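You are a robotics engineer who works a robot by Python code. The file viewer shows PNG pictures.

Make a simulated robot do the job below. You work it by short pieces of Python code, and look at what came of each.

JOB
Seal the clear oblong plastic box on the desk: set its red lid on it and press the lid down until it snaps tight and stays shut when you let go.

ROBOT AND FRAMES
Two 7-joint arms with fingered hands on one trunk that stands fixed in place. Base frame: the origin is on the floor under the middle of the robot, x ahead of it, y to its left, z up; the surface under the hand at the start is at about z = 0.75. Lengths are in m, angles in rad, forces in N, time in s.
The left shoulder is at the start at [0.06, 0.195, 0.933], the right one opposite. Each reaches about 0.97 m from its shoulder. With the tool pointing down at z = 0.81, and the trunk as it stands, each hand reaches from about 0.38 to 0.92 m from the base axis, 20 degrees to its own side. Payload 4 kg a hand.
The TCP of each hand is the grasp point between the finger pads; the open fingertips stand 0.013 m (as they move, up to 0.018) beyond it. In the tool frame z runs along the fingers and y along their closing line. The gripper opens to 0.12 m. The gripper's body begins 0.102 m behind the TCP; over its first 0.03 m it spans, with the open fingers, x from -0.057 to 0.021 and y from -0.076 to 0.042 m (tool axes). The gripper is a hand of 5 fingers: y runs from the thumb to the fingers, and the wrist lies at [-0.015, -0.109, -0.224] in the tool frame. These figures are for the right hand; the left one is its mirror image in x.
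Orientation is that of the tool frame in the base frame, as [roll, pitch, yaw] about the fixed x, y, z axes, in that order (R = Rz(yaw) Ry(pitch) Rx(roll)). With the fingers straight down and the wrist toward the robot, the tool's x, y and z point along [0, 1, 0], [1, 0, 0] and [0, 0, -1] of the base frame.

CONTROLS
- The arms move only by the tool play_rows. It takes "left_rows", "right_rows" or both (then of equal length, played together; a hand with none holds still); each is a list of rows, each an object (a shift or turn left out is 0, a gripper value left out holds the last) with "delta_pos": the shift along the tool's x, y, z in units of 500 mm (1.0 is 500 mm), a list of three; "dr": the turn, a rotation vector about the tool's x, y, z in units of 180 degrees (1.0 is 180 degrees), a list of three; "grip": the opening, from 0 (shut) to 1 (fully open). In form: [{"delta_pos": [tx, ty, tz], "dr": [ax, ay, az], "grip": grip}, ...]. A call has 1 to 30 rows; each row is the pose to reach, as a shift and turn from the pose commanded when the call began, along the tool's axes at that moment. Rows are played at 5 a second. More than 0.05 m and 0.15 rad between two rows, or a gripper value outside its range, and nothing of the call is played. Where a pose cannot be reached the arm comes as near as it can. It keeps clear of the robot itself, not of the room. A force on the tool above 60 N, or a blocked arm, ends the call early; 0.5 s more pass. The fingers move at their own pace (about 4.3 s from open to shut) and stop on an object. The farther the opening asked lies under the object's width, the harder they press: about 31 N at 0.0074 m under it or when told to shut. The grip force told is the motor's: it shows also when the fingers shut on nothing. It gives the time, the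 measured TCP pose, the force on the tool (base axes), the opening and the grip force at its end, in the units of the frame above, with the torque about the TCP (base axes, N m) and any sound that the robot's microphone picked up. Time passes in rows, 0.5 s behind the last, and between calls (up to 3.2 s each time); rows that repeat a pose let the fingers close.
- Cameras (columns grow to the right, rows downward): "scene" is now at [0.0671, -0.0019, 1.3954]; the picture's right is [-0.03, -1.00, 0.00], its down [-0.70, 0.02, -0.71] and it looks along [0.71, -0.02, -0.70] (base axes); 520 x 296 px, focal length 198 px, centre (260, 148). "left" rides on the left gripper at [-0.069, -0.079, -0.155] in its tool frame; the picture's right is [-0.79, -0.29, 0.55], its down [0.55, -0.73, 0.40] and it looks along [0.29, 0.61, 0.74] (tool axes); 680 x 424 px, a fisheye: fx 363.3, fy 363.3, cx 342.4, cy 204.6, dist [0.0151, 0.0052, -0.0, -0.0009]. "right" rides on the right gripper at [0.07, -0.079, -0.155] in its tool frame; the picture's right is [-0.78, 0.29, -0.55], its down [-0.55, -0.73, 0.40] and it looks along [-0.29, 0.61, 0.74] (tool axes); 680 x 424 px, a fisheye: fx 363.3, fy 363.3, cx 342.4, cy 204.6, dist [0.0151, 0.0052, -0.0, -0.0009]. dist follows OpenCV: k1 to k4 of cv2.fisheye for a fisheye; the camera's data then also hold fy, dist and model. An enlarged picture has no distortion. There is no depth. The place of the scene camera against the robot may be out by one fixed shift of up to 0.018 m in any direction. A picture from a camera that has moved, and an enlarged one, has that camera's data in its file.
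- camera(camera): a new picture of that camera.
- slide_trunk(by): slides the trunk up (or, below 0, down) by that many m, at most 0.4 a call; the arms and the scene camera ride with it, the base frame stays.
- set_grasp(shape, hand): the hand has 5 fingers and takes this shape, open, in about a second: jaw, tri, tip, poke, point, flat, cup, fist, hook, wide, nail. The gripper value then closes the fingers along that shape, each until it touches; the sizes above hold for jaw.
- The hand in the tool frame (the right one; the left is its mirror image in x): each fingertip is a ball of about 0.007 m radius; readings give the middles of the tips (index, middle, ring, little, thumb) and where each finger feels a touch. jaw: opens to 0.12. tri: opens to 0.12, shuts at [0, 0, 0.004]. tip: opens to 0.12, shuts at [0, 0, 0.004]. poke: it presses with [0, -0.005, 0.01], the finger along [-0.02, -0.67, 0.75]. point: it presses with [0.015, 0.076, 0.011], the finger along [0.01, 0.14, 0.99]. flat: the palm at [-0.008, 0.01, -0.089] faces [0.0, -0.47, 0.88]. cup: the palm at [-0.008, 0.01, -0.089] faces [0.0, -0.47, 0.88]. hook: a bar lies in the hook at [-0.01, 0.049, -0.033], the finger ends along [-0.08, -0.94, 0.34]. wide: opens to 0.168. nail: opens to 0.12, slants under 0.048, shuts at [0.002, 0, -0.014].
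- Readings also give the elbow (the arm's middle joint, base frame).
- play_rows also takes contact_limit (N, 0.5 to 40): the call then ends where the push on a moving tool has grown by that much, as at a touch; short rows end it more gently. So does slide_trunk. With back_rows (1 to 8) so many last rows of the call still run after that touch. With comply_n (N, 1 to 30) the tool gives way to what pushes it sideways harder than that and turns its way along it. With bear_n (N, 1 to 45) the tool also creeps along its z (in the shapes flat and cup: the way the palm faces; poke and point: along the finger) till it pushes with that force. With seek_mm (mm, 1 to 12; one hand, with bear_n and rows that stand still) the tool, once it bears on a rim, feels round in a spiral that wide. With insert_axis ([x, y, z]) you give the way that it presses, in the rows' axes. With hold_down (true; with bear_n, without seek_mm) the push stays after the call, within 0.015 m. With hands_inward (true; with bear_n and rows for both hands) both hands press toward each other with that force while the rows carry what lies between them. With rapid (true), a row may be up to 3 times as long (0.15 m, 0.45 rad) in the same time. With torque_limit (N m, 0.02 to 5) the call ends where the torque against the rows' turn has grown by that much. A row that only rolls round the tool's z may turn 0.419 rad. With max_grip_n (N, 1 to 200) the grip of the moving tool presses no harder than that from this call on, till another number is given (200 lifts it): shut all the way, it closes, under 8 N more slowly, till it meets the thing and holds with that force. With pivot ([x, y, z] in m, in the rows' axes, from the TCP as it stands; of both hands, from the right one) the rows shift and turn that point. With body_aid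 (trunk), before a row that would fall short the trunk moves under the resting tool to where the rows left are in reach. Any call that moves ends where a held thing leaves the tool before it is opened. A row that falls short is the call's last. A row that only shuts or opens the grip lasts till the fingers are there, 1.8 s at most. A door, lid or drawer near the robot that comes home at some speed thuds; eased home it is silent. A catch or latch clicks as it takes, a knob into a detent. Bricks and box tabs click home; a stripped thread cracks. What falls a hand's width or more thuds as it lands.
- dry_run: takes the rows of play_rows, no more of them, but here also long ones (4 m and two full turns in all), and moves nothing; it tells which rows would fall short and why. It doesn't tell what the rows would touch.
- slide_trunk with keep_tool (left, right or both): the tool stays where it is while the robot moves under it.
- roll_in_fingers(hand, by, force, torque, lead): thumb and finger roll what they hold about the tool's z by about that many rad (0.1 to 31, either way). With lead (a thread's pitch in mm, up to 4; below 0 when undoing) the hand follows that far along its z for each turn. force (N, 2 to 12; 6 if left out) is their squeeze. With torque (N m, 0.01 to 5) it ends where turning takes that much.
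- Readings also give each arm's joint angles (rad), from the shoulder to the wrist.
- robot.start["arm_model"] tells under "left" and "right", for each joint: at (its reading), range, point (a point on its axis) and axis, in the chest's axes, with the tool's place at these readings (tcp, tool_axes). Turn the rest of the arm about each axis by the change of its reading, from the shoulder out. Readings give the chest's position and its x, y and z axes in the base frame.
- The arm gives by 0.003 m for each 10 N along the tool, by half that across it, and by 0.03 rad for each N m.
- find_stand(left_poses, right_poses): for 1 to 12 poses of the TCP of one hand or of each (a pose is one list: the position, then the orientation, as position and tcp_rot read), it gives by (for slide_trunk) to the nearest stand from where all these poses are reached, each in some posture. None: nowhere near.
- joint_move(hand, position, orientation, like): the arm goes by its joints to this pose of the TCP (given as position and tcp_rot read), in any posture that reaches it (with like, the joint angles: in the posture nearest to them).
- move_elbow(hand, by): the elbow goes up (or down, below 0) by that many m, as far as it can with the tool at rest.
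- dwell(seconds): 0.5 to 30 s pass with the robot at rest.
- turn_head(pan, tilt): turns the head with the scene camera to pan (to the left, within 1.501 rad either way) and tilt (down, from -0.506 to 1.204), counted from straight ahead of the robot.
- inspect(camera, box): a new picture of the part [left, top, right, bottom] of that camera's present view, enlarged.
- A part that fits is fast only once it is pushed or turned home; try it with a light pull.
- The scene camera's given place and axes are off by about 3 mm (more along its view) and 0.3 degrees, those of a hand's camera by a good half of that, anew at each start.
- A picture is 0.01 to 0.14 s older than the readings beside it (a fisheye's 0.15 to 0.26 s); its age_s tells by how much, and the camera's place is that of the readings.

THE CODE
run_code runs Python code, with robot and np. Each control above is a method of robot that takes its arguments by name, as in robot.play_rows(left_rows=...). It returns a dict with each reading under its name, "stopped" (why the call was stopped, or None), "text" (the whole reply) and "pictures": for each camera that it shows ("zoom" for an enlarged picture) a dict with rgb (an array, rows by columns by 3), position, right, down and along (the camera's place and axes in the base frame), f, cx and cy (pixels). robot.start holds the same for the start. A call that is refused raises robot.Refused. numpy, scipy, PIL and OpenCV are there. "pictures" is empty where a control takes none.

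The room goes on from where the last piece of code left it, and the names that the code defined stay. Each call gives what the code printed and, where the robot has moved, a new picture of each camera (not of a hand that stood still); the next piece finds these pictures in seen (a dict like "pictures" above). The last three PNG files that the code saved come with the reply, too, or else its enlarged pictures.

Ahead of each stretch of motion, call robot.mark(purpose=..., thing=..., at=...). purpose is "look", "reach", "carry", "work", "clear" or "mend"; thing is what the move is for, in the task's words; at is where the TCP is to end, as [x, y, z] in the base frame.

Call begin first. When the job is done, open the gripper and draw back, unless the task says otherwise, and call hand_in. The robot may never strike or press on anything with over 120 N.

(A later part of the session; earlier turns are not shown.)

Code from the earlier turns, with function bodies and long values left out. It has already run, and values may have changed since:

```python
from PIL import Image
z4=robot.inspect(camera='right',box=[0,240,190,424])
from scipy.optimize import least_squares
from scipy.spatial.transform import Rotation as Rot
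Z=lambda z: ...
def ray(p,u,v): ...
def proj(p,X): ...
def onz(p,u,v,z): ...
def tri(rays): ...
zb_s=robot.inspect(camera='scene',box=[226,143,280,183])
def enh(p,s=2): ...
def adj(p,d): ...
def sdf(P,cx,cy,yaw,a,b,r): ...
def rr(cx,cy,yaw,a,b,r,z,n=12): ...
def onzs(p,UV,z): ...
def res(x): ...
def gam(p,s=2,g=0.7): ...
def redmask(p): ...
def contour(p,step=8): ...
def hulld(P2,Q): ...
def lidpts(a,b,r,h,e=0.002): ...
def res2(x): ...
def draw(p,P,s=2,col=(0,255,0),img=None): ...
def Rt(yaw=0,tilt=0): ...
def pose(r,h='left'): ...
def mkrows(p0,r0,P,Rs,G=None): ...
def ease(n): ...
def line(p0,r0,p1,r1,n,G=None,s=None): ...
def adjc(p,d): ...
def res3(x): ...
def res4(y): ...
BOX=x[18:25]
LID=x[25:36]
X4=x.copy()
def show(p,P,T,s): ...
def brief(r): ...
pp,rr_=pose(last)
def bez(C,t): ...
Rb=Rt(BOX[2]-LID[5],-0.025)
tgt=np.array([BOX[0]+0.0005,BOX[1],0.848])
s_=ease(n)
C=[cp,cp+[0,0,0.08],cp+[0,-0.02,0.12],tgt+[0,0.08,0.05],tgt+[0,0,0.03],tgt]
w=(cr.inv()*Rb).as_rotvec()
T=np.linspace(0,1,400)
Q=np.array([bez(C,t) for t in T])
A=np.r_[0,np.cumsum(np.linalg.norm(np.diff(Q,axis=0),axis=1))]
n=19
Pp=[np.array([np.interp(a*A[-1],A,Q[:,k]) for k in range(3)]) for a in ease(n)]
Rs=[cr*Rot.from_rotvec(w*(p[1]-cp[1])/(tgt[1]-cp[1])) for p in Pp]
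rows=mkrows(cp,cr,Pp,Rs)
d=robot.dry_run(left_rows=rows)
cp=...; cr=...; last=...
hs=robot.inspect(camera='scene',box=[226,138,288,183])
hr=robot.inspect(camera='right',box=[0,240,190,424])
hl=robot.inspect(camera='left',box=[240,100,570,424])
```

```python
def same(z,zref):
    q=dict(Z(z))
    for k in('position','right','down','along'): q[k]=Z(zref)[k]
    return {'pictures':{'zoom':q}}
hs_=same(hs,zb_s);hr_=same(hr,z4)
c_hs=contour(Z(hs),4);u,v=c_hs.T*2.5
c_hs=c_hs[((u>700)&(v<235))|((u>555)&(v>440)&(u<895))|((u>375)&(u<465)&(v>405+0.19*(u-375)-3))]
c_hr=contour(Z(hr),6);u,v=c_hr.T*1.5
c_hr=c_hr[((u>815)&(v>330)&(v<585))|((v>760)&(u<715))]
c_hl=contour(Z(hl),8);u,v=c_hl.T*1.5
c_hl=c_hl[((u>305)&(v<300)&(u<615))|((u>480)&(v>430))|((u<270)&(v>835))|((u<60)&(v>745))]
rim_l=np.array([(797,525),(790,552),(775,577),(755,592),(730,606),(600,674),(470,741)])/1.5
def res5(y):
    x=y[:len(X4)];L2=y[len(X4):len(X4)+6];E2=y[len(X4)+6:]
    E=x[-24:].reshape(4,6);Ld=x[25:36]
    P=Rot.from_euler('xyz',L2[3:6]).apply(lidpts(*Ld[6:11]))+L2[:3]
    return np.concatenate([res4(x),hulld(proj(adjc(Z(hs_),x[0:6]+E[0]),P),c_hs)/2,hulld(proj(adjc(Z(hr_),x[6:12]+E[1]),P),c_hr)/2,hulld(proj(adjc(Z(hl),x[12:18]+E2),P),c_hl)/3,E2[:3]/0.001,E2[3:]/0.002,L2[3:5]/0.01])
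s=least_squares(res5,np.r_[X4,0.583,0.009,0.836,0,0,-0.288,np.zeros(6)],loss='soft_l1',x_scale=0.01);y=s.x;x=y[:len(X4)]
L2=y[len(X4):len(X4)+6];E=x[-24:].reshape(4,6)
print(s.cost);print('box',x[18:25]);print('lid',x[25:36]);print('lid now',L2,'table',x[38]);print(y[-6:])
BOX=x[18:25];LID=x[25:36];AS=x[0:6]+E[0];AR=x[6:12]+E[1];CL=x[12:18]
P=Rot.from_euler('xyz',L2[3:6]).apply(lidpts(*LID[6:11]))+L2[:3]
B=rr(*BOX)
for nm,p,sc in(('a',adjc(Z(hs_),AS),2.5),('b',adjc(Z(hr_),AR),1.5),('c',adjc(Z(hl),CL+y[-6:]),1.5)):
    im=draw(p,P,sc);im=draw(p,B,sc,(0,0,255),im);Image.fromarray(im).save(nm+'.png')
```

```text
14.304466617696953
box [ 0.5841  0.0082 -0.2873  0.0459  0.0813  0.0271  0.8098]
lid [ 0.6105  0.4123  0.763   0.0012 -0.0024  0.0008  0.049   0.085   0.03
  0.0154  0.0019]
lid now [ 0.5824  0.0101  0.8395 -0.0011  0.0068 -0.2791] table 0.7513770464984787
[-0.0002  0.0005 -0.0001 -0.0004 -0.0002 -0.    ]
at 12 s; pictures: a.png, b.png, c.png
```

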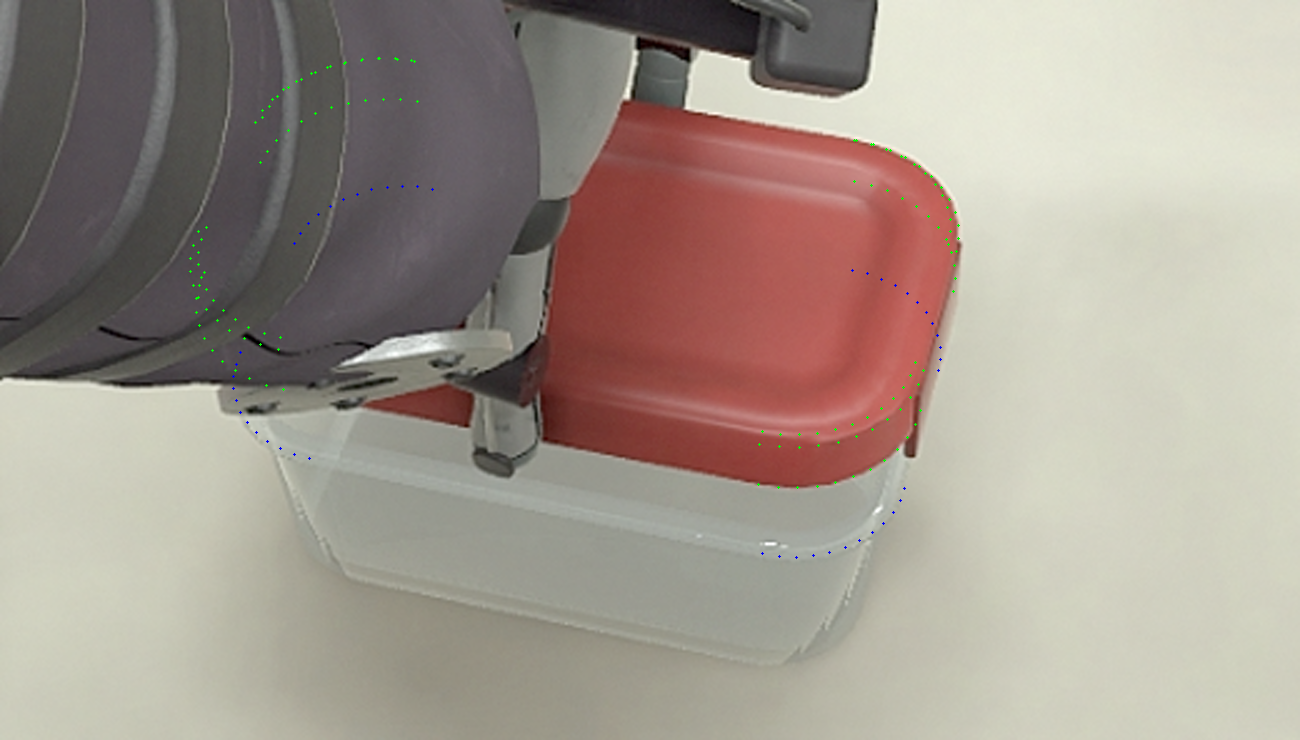

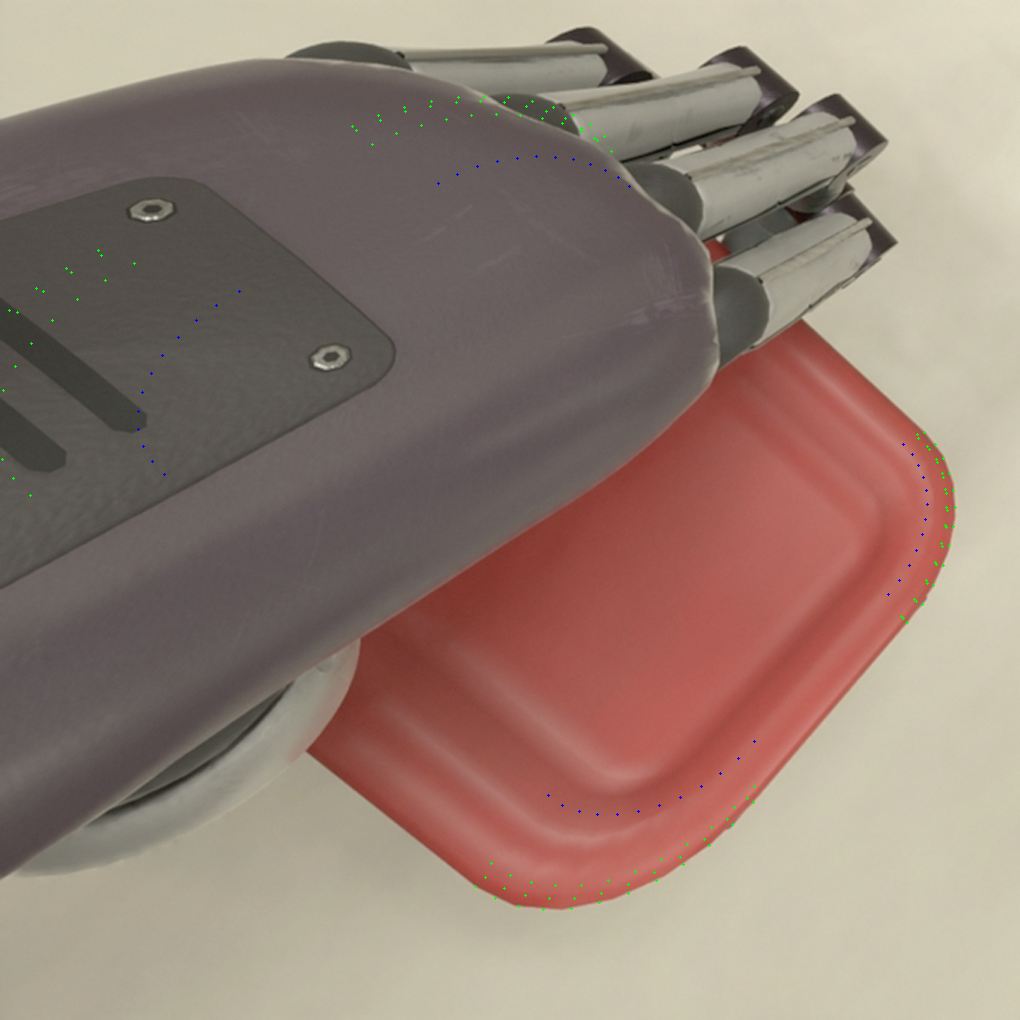

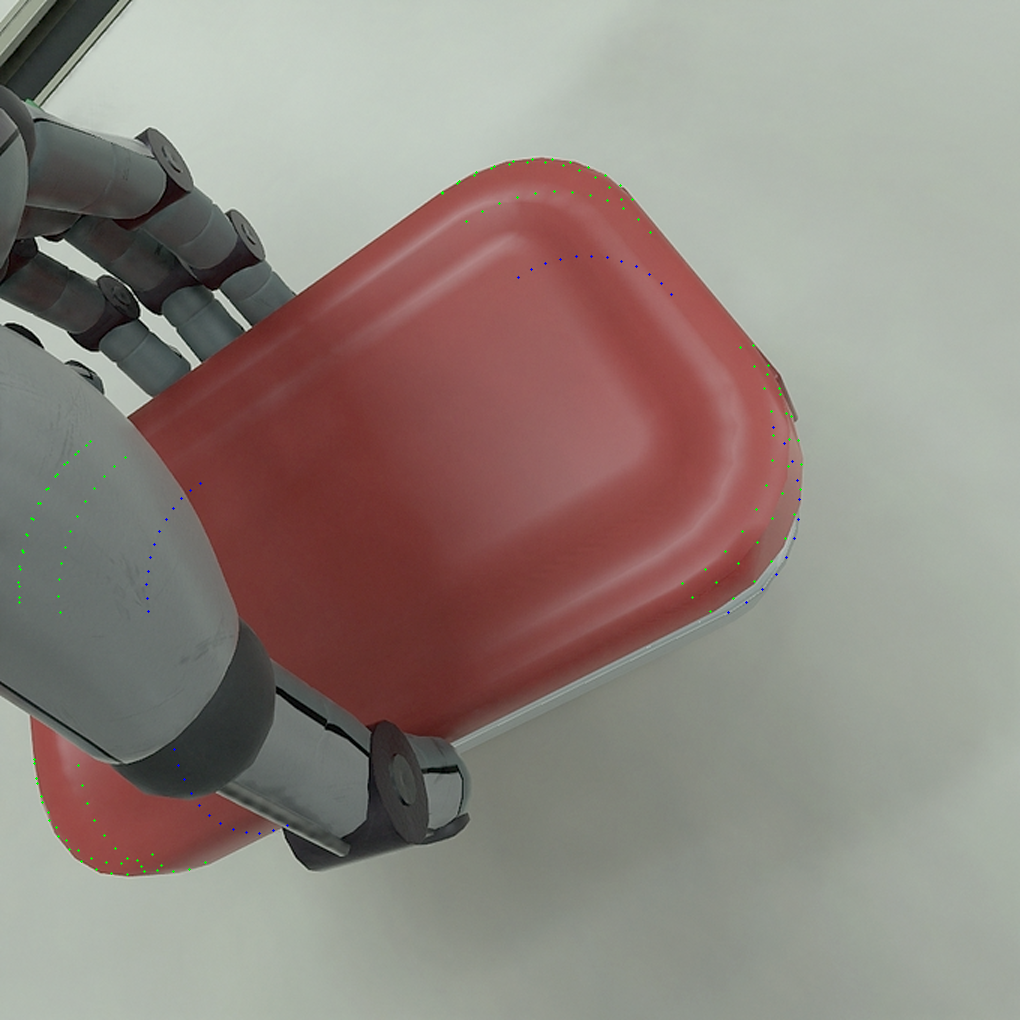

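```python
tgt=cp+np.array([0.0016,-0.0016,-0.021]);Rb=Rot.from_euler('z',-0.006)*Rot.from_euler('y',-0.002)*cr
last=robot.play_rows(left_rows=line(cp,cr,tgt,Rb,5),contact_limit=3);cp,cr=tgt.copy(),Rb;brief(last)
def look():
    global hs,hr,hl,hs_,hr_
    hs=robot.inspect(camera='scene',box=[226,138,288,183])
    hr=robot.inspect(camera='right',box=[0,240,190,424])
    hl=robot.inspect(camera='left',box=[240,100,570,424])
    hs_=same(hs,zb_s);hr_=same(hr,z4)
look()
def fitlid(L0,tol=(5,5),tiltsig=0.01):
    Lx=np.array(L0,float)
    cams=[adjc(Z(hs_),AS),adjc(Z(hr_),AR)];cons=[contour(Z(hs),3),contour(Z(hr),4)]
    mk=lambda l:Rot.from_euler('xyz',l[3:6]).apply(lidpts(*LID[6:11]))+l[:3]
    for t in (8,4,2):
        sel=[c[np.abs(hulld(proj(p,mk(Lx)),c))<t] for p,c in zip(cams,cons)]
        f=lambda l:np.concatenate([hulld(proj(p,mk(l)),c) for p,c in zip(cams,sel)]+[l[3:5]/tiltsig])
        s=least_squares(f,Lx,loss='cauchy',x_scale=0.01);Lx=s.x
    print('lid',Lx,'off',Lx[:2]-BOX[:2],Lx[5]-BOX[2],[len(c) for c in sel],np.std(f(Lx)))
    for nm,p,sc in(('a',cams[0],2.5),('b',cams[1],1.2)):
        im=draw(p,mk(Lx),sc);im=draw(p,rr(*BOX),sc,(0,0,255),im);Image.fromarray(im).save(nm+'.png')
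    return Lx
L3=fitlid(L2+[0.0016,-0.0016,-0.021,0,0,-0.006])
```

```text
time_s: 14.1
left_position: [0.5846, 0.006, 0.8294]
left_tcp_rot: [3.111, 0.0, 1.276]
left_contact_force: [-0.2, -0.3, -0.4]
left_moment: [0.03, 0.02, -0.02]
left_finger_gap: 0.0938
left_gripper_force: 14.0
left_shape: jaw
left_fingertips: [[-0.0053, 0.0536, 0.0052], [0.0112, 0.0554, 0.005], [0.0272, 0.0555, -0.0003], [0.0424, 0.0517, -0.0151], [0.0002, -0.054, 0.0042]]
left_touch: [[-0.0053, 0.049, 0.0053], [0.0109, 0.0491, 0.0048], [0.0274, 0.0482, -0.0003], -, [-0.0003, -0.0482, 0.0028]]
left_joint angles: [-1.026, 0.536, -0.703, 2.159, -1.22, 0.042, 1.288]
left_elbow: [0.1875, 0.138, 1.2604]
left joints allow a turn about the tool's z of: [0.175, -1.745]
lid [ 0.584   0.0079  0.8188 -0.0015  0.0002 -0.2863] off [-0.0002 -0.0003] 0.0010114374171146245 [121, 142] 0.394294242760759
at 14 s; pictures: scene, left, a.png, b.png
```

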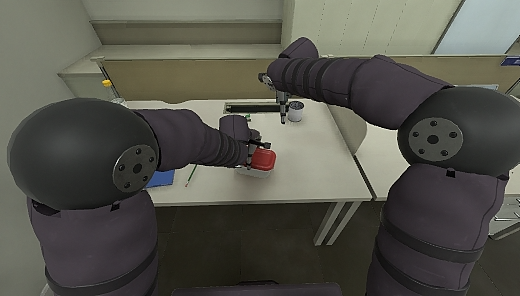

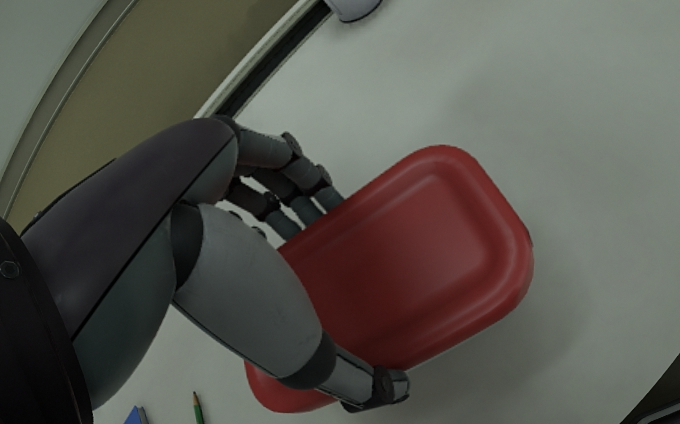

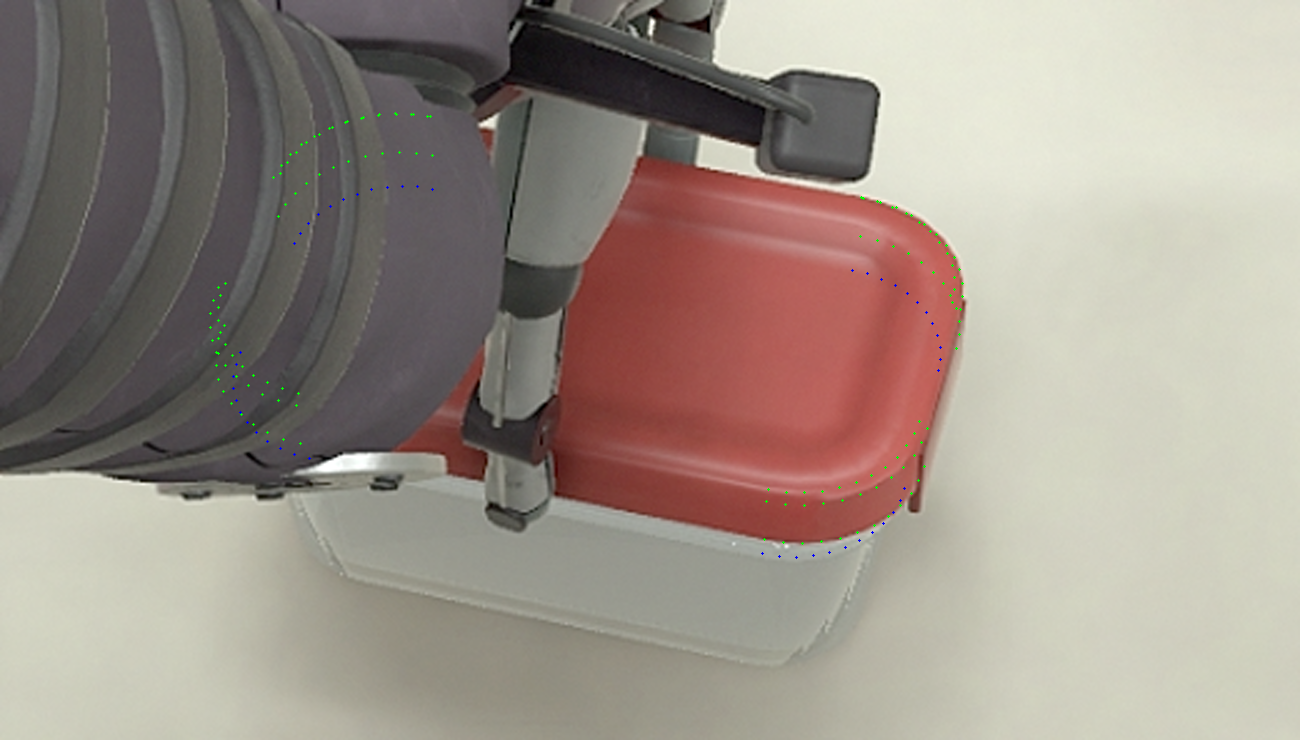

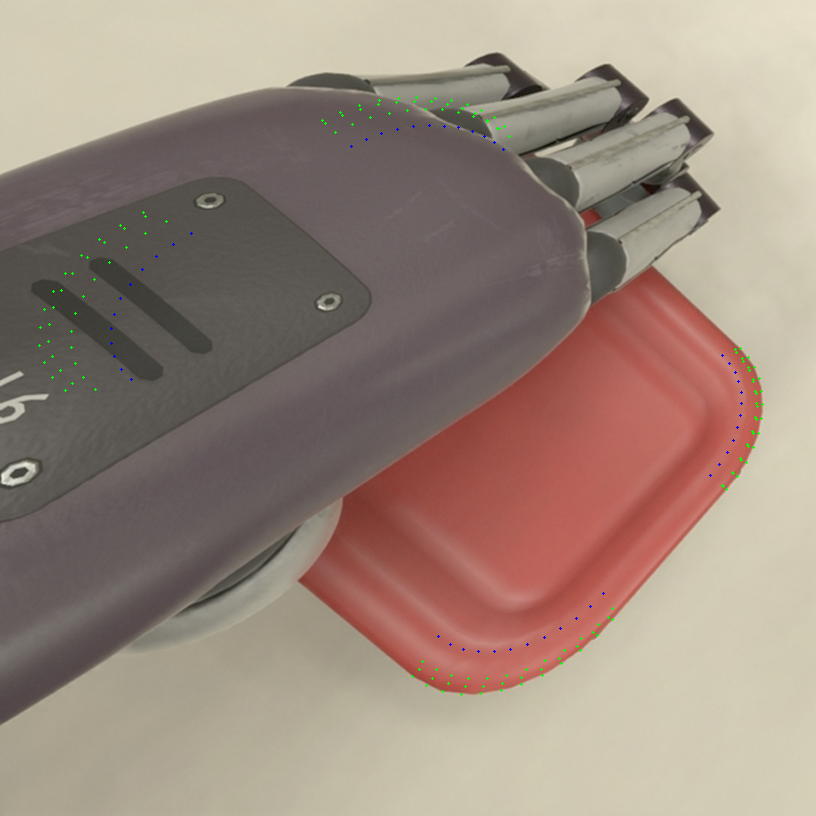

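```python
tgt=cp+np.array([0.0001,0.0003,-0.022])
rows=line(cp,cr,tgt,cr,11,s=np.arange(1,12)/11)
d=robot.dry_run(left_rows=rows);print(d['text'])
if 'every row is in reach' in d['text']:
    prev=last
    last=robot.play_rows(left_rows=rows,contact_limit=3);brief(last)
    look()
    L4=fitlid(L3+np.r_[pose(last)[0]-pose(prev)[0],0,0,0])
```

```text
every row is in reach
left fingertips at the last pose, as now bent (base frame): [[0.635, -0.013, 0.803], [0.641, 0.002, 0.803], [0.645, 0.018, 0.808], [0.647, 0.034, 0.823], [0.534, 0.023, 0.801]]
time_s: 16.6
left_position: [0.5854, 0.0064, 0.8152]
left_tcp_rot: [3.111, 0.0, 1.276]
left_contact_force: [0.0, -0.3, 0.2]
left_moment: [0.0, -0.04, -0.01]
left_finger_gap: 0.0936
left_gripper_force: 13.7
left_shape: jaw
left_fingertips: [[-0.0053, 0.0536, 0.0052], [0.0112, 0.0554, 0.005], [0.0272, 0.0555, -0.0003], [0.0424, 0.0517, -0.0151], [0.0002, -0.054, 0.0042]]
left_touch: [[-0.0052, 0.0486, 0.0049], [0.0113, 0.0495, 0.0056], [0.0262, 0.0491, 0.0003], -, [-0.0006, -0.0477, 0.003]]
left_joint angles: [-1.121, 0.632, -0.834, 2.166, -1.155, -0.066, 1.279]
left_elbow: [0.1841, 0.1049, 1.2507]
left joints allow a turn about the tool's z of: [3.142, -1.745]
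stopped in row 10 (left hand): the force on the tool changed by as much as was asked; the commanded pose now lies on the row's line, as far along as the tool got
lid [ 0.5844  0.0088  0.8045  0.0022 -0.0008 -0.2886] off [0.0003 0.0006] -0.0013340983268683715 [112, 134] 0.4416889401978494
at 17 s; pictures: scene, left, a.png, b.png
```

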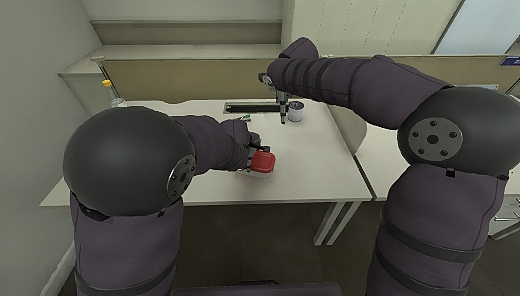

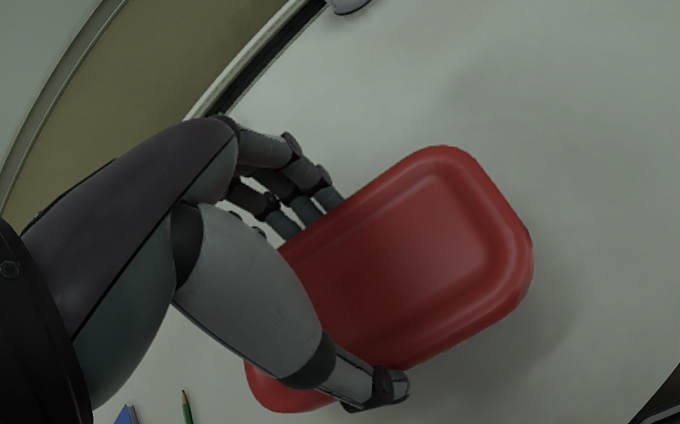

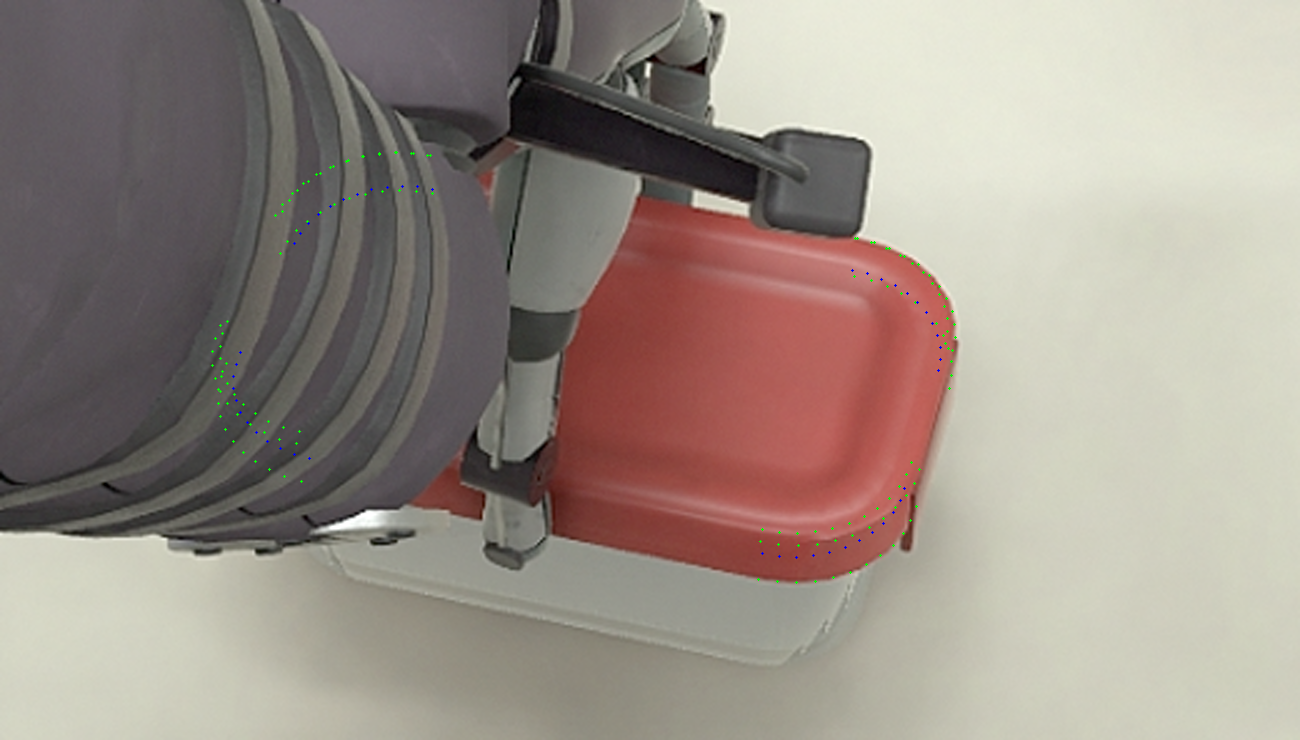

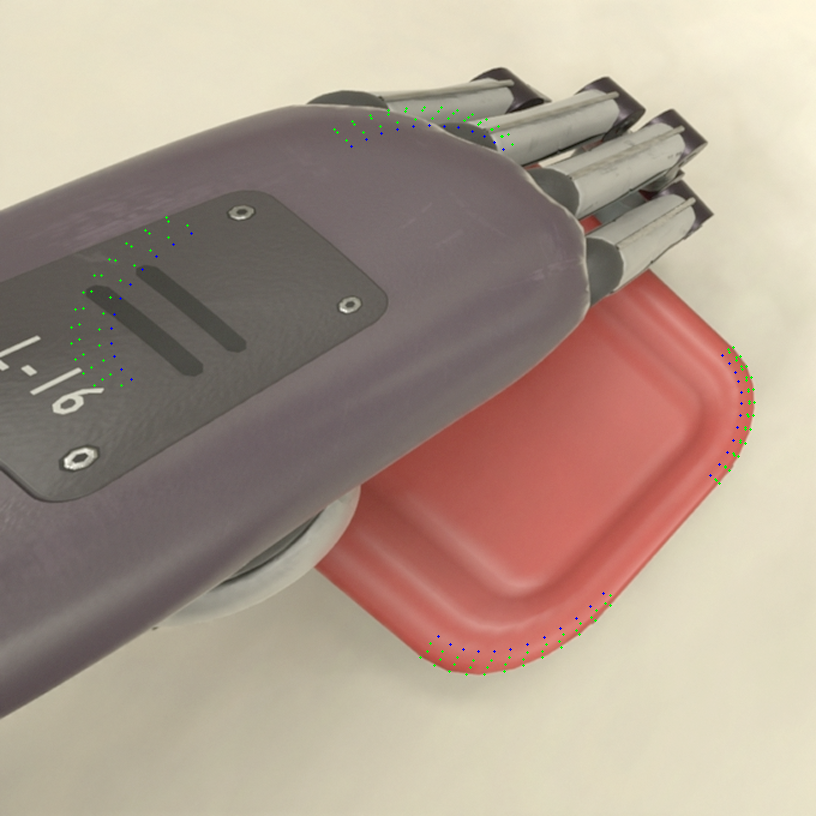

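```python
robot.mark(purpose='work',thing='press the red lid down on the clear box',at=[0.585,0.0065,0.809])
def vrows(dzs,G=None):
    return mkrows(np.zeros(3),cr,[np.array([0,0,d]) for d in dzs],[cr]*len(dzs),G)
rows=vrows([0,-0.001,-0.0025,-0.004,-0.0055,-0.007,-0.0085,-0.010,-0.011,-0.012],0.0)
prev=last
last=robot.play_rows(left_rows=rows,contact_limit=35,max_grip_n=31);brief(last)
look()
L5=fitlid(L4+[0,0,-0.002,0,0,0])
```

```text
time_s: 18.8
left_position: [0.5848, 0.0076, 0.8113]
left_tcp_rot: [3.107, 0.002, 1.279]
left_contact_force: [-3.0, 1.7, 20.9]
left_moment: [0.1, 0.14, -0.02]
left_finger_gap: 0.095
left_gripper_force: 31.3
left_shape: jaw
left_fingertips: [[-0.0057, 0.0539, 0.0041], [0.0123, 0.0546, 0.0046], [0.0283, 0.0546, -0.0001], [0.0424, 0.0517, -0.0151], [-0.0009, -0.0512, 0.0036]]
left_touch: [[-0.0056, 0.0502, 0.0037], [0.011, 0.0494, 0.0044], [0.0279, 0.0501, 0.0], -, [-0.0016, -0.0475, 0.0028]]
left_joint angles: [-1.14, 0.66, -0.86, 2.168, -1.124, -0.096, 1.267]
left_elbow: [0.1821, 0.0961, 1.2507]
left joints allow a turn about the tool's z of: [3.142, -1.745]
heard: snap
lid [ 0.5851  0.008   0.8033  0.0031 -0.0007 -0.2763] off [ 0.001  -0.0002] 0.010983963029127186 [106, 134] 0.4253302078937121
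at 19 s; pictures: scene, a.png, b.png
```

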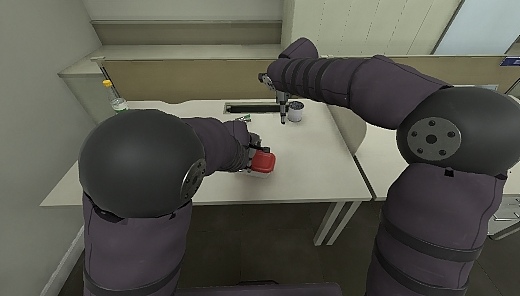

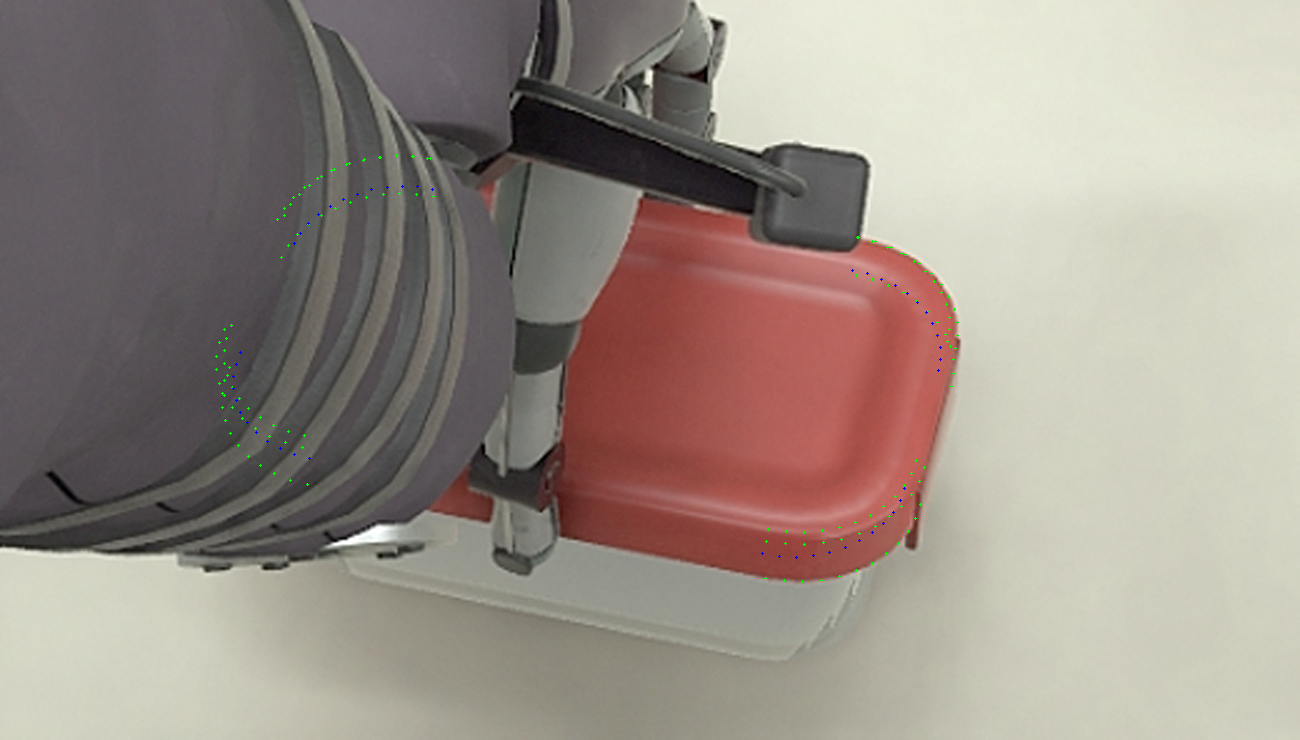

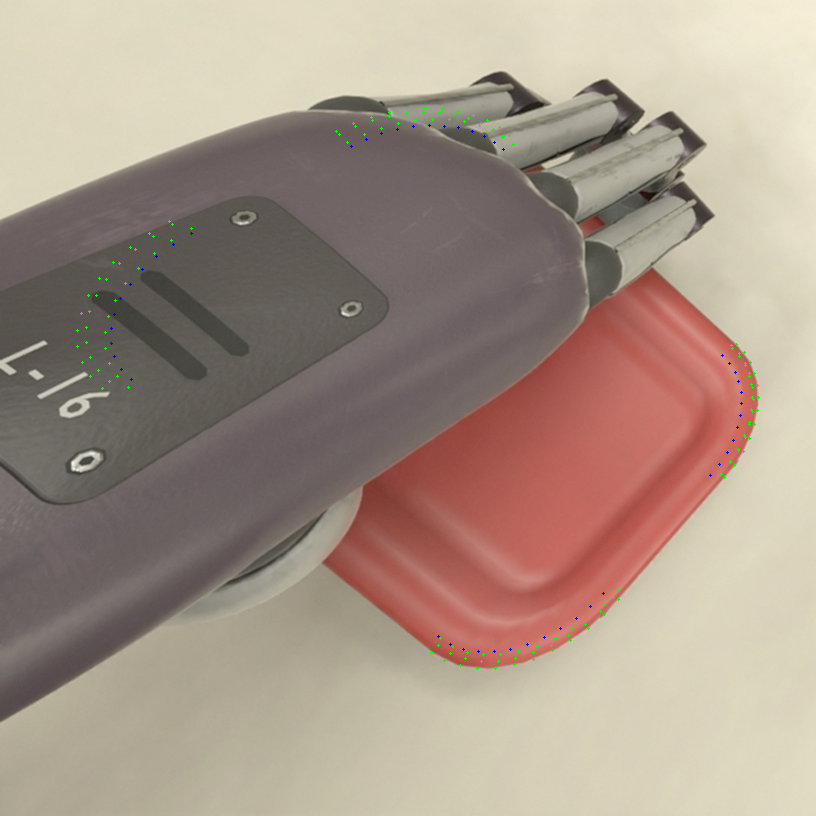

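```python
hs_pressed=hs
robot.mark(purpose='work',thing='light pull to check that the red lid holds on the box',at=[0.585,0.0065,0.818])
last=robot.play_rows(left_rows=vrows(0.017*ease(6)),max_grip_n=20);brief(last)
look()
L6=fitlid(L5+[0,0,0.005,0,0,0])
Image.fromarray(np.vstack([enh(Z(hs_pressed),2)[300:],enh(Z(hs),2)[300:]])).save('c.png')
```

```text
time_s: 20.6
left_position: [0.5846, 0.0084, 0.8197]
left_tcp_rot: [3.111, -0.001, 1.276]
left_contact_force: [0.5, -0.2, -0.8]
left_moment: [-0.01, -0.03, -0.01]
left_finger_gap: 0.0939
left_gripper_force: 19.9
left_shape: jaw
left_fingertips: [[-0.0059, 0.0542, 0.0043], [0.0116, 0.0546, 0.0044], [0.0283, 0.0546, -0.0001], [0.0424, 0.0517, -0.0151], [-0.0007, -0.0525, 0.0039]]
left_touch: [[-0.0059, 0.0503, 0.004], [0.0108, 0.0498, 0.0052], [0.0276, 0.0497, -0.0005], -, [-0.0009, -0.0465, 0.0032]]
left_joint angles: [-1.089, 0.597, -0.792, 2.164, -1.171, -0.028, 1.274]
left_elbow: [0.1866, 0.1189, 1.2552]
left joints allow a turn about the tool's z of: [0.175, -1.745]
lid [ 0.5855  0.0086  0.8094  0.0031 -0.0014 -0.2785] off [0.0013 0.0004] 0.008787906283535596 [117, 136] 0.4973751552033008
at 21 s; pictures: scene, left, a.png, b.png, c.png
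```

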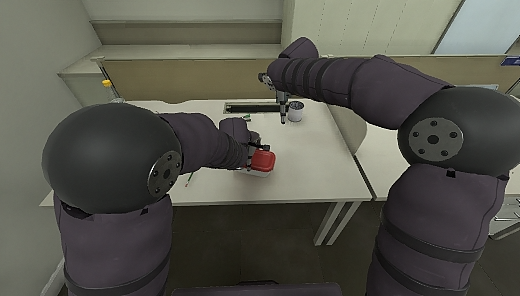

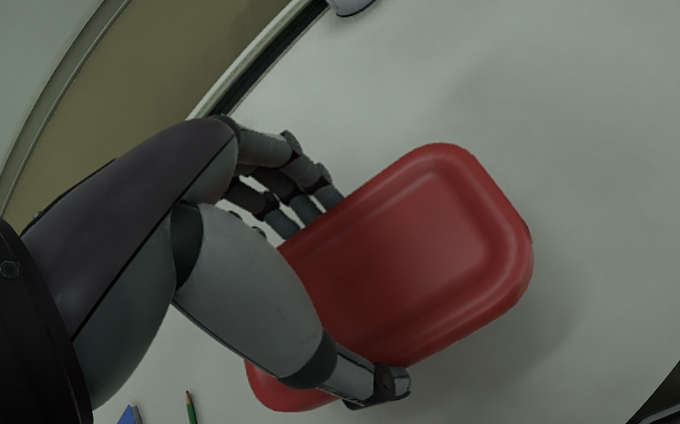

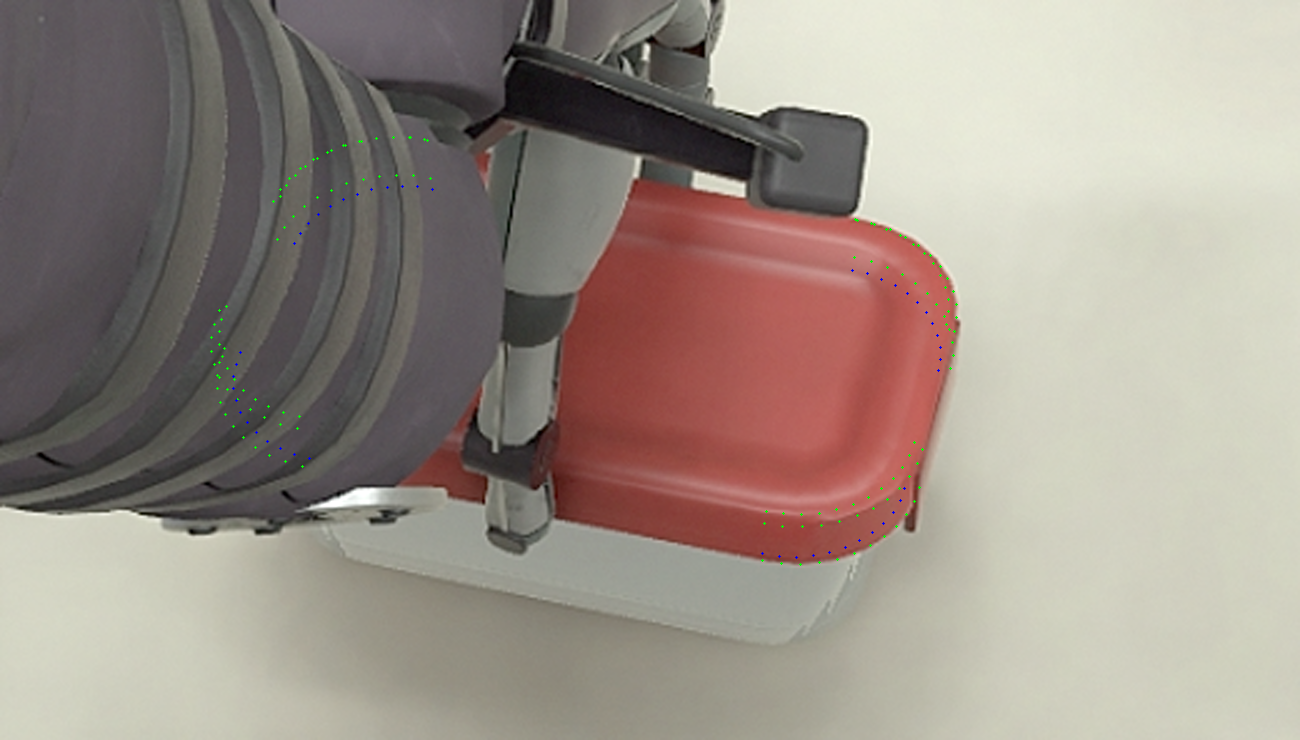

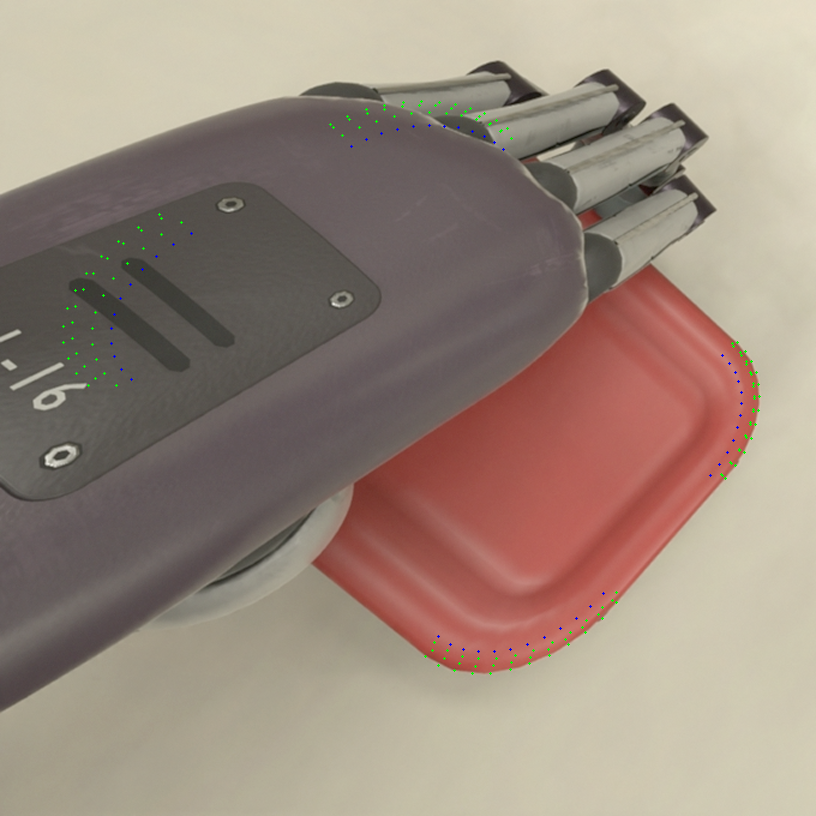

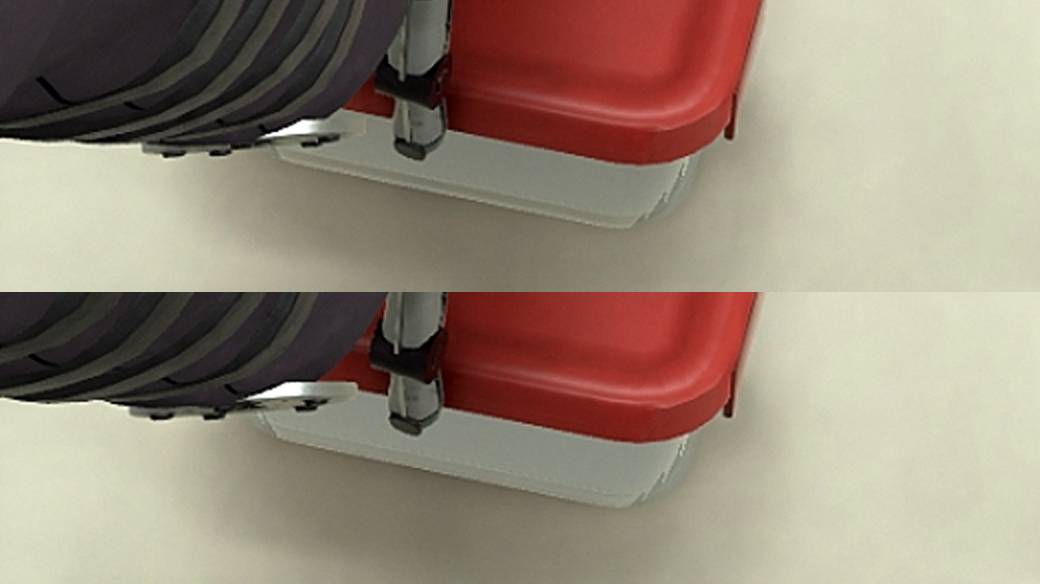

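```python
robot.mark(purpose='carry',thing='sealed box back down on the desk',at=[0.585,0.008,0.8135])
last=robot.play_rows(left_rows=vrows(-0.009*ease(5)),contact_limit=6);brief(last)
look()
L7=fitlid(L5)
```

```text
time_s: 21.9
left_position: [0.5849, 0.0077, 0.8134]
left_tcp_rot: [3.111, 0.0, 1.276]
left_contact_force: [0.2, -0.1, 3.8]
left_moment: [0.0, 0.01, 0.0]
left_finger_gap: 0.0937
left_gripper_force: 19.9
left_shape: jaw
left_fingertips: [[-0.0059, 0.0542, 0.0043], [0.0116, 0.0546, 0.0044], [0.0283, 0.0546, -0.0001], [0.0424, 0.0517, -0.0151], [-0.0007, -0.0525, 0.0039]]
left_touch: [[-0.0061, 0.0505, 0.0041], [0.0116, 0.0505, 0.0043], [0.0274, 0.0501, 0.0003], -, [-0.0012, -0.0472, 0.003]]
left_joint angles: [-1.124, 0.641, -0.841, 2.166, -1.133, -0.075, 1.262]
left_elbow: [0.1884, 0.102, 1.2509]
left joints allow a turn about the tool's z of: [3.142, -1.745]
lid [ 0.5852  0.0085  0.8031  0.0032 -0.0011 -0.2771] off [0.0011 0.0003] 0.010179896729606008 [107, 134] 0.4078831864624701
at 22 s; pictures: scene, left, a.png, b.png
```

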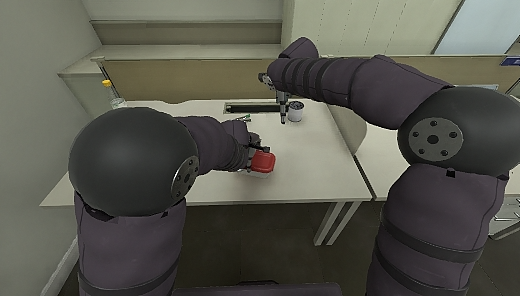

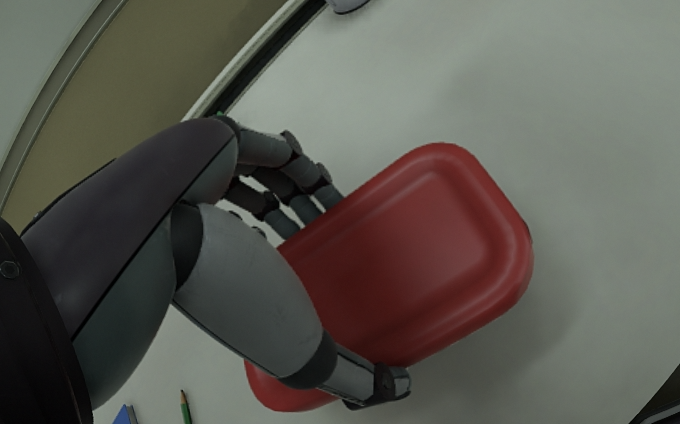

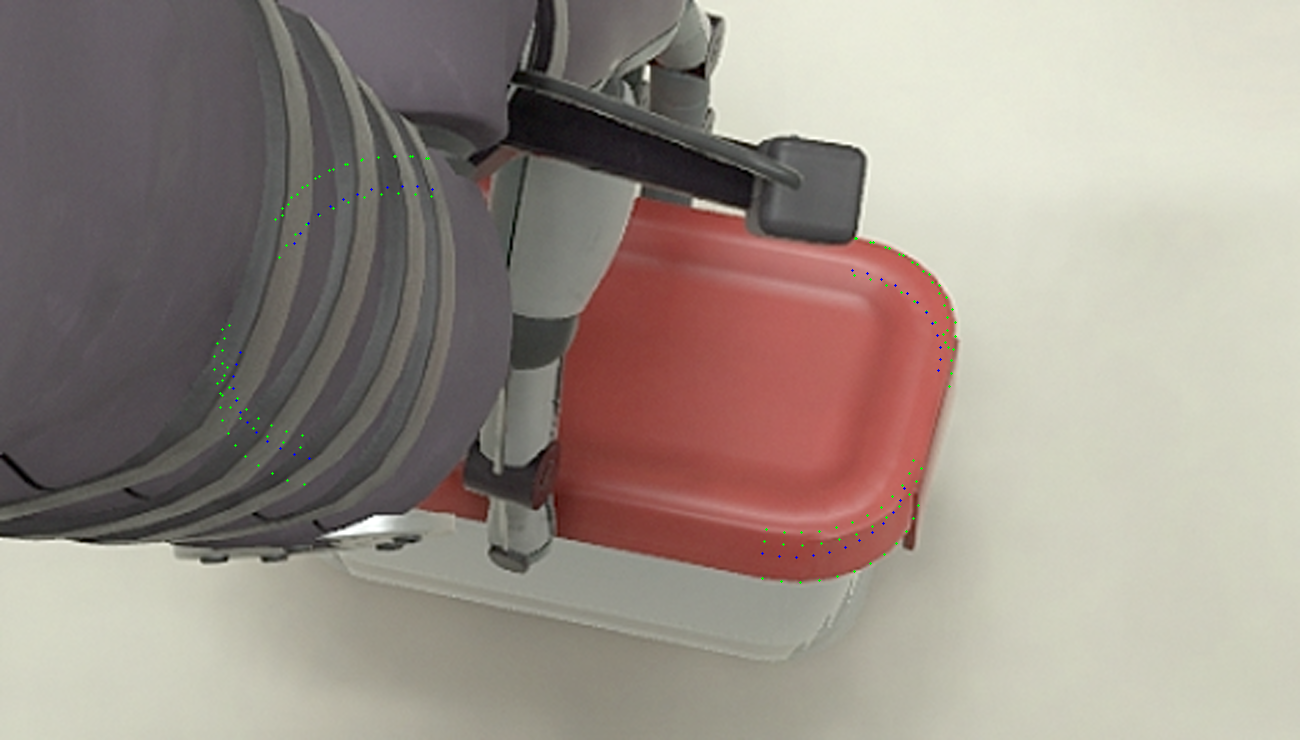

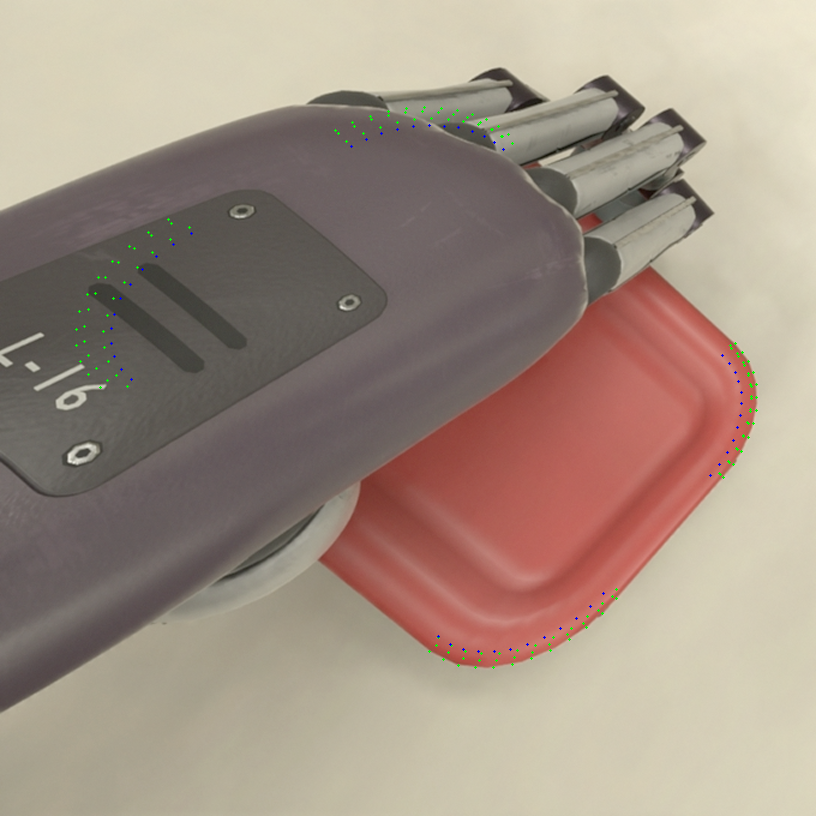

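```python
cp=np.array([0.5859,0.0079,0.810]);tgt=np.array([0.57,0.20,0.96])
robot.mark(purpose='clear',thing='sealed box',at=tgt.tolist())
C=[cp,cp+[0,0,0.08],cp+[0,0.01,0.13],tgt]
T=np.linspace(0,1,400);Q=np.array([bez(C,t) for t in T]);A=np.r_[0,np.cumsum(np.linalg.norm(np.diff(Q,axis=0),axis=1))]
Pp=[cp]+[np.array([np.interp(a*A[-1],A,Q[:,k]) for k in range(3)]) for a in ease(12)]
w=(cr.inv()*Rt(-0.12,0)).as_rotvec()
Rs=[cr*Rot.from_rotvec(w*(p[1]-cp[1])/(tgt[1]-cp[1])) for p in Pp]
rows=mkrows(cp,cr,Pp,Rs,1.0)
rows[0]={'grip':1.0}
d=robot.dry_run(left_rows=rows);print(d['text'])
if 'every row is in reach' in d['text']:
    last=robot.play_rows(left_rows=rows);brief(last)
    look();L8=fitlid(L7,tiltsig=0.05)
    Image.fromarray(gam(Z(robot.inspect(camera='left',box=[470,60,680,270])),1.3)).save('c.png')
```

```text
every row is in reach
left fingertips at the last pose, as now bent (base frame): [[0.623, 0.187, 0.957], [0.625, 0.204, 0.956], [0.627, 0.221, 0.961], [0.625, 0.236, 0.976], [0.517, 0.205, 0.956]]
time_s: 27.0
left_position: [0.5672, 0.201, 0.9596]
left_tcp_rot: [3.138, 0.0, 1.452]
left_contact_force: [-0.9, -0.8, -0.3]
left_moment: [0.03, -0.01, -0.01]
left_finger_gap: 0.1113
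left_gripper_force: 0.1
left_shape: jaw
left_fingertips: [[-0.0064, 0.0674, 0.0039], [0.0112, 0.0663, 0.004], [0.0284, 0.0669, 0.0], [0.0432, 0.0694, -0.0178], [0.0, -0.067, 0.0009]]
left_joint angles: [-0.52, 0.045, -0.267, 2.035, -0.682, 0.571, 0.511]
left_elbow: [0.1072, 0.3007, 1.2703]
left joints allow a turn about the tool's z of: [2.443, -2.618]
lid [ 0.5851  0.0078  0.8032  0.0007 -0.0023 -0.2764] off [ 0.0009 -0.0004] 0.01091844618778881 [225, 317] 0.5140331648686082
at 28 s; pictures: scene, left, a.png, b.png, c.png
```

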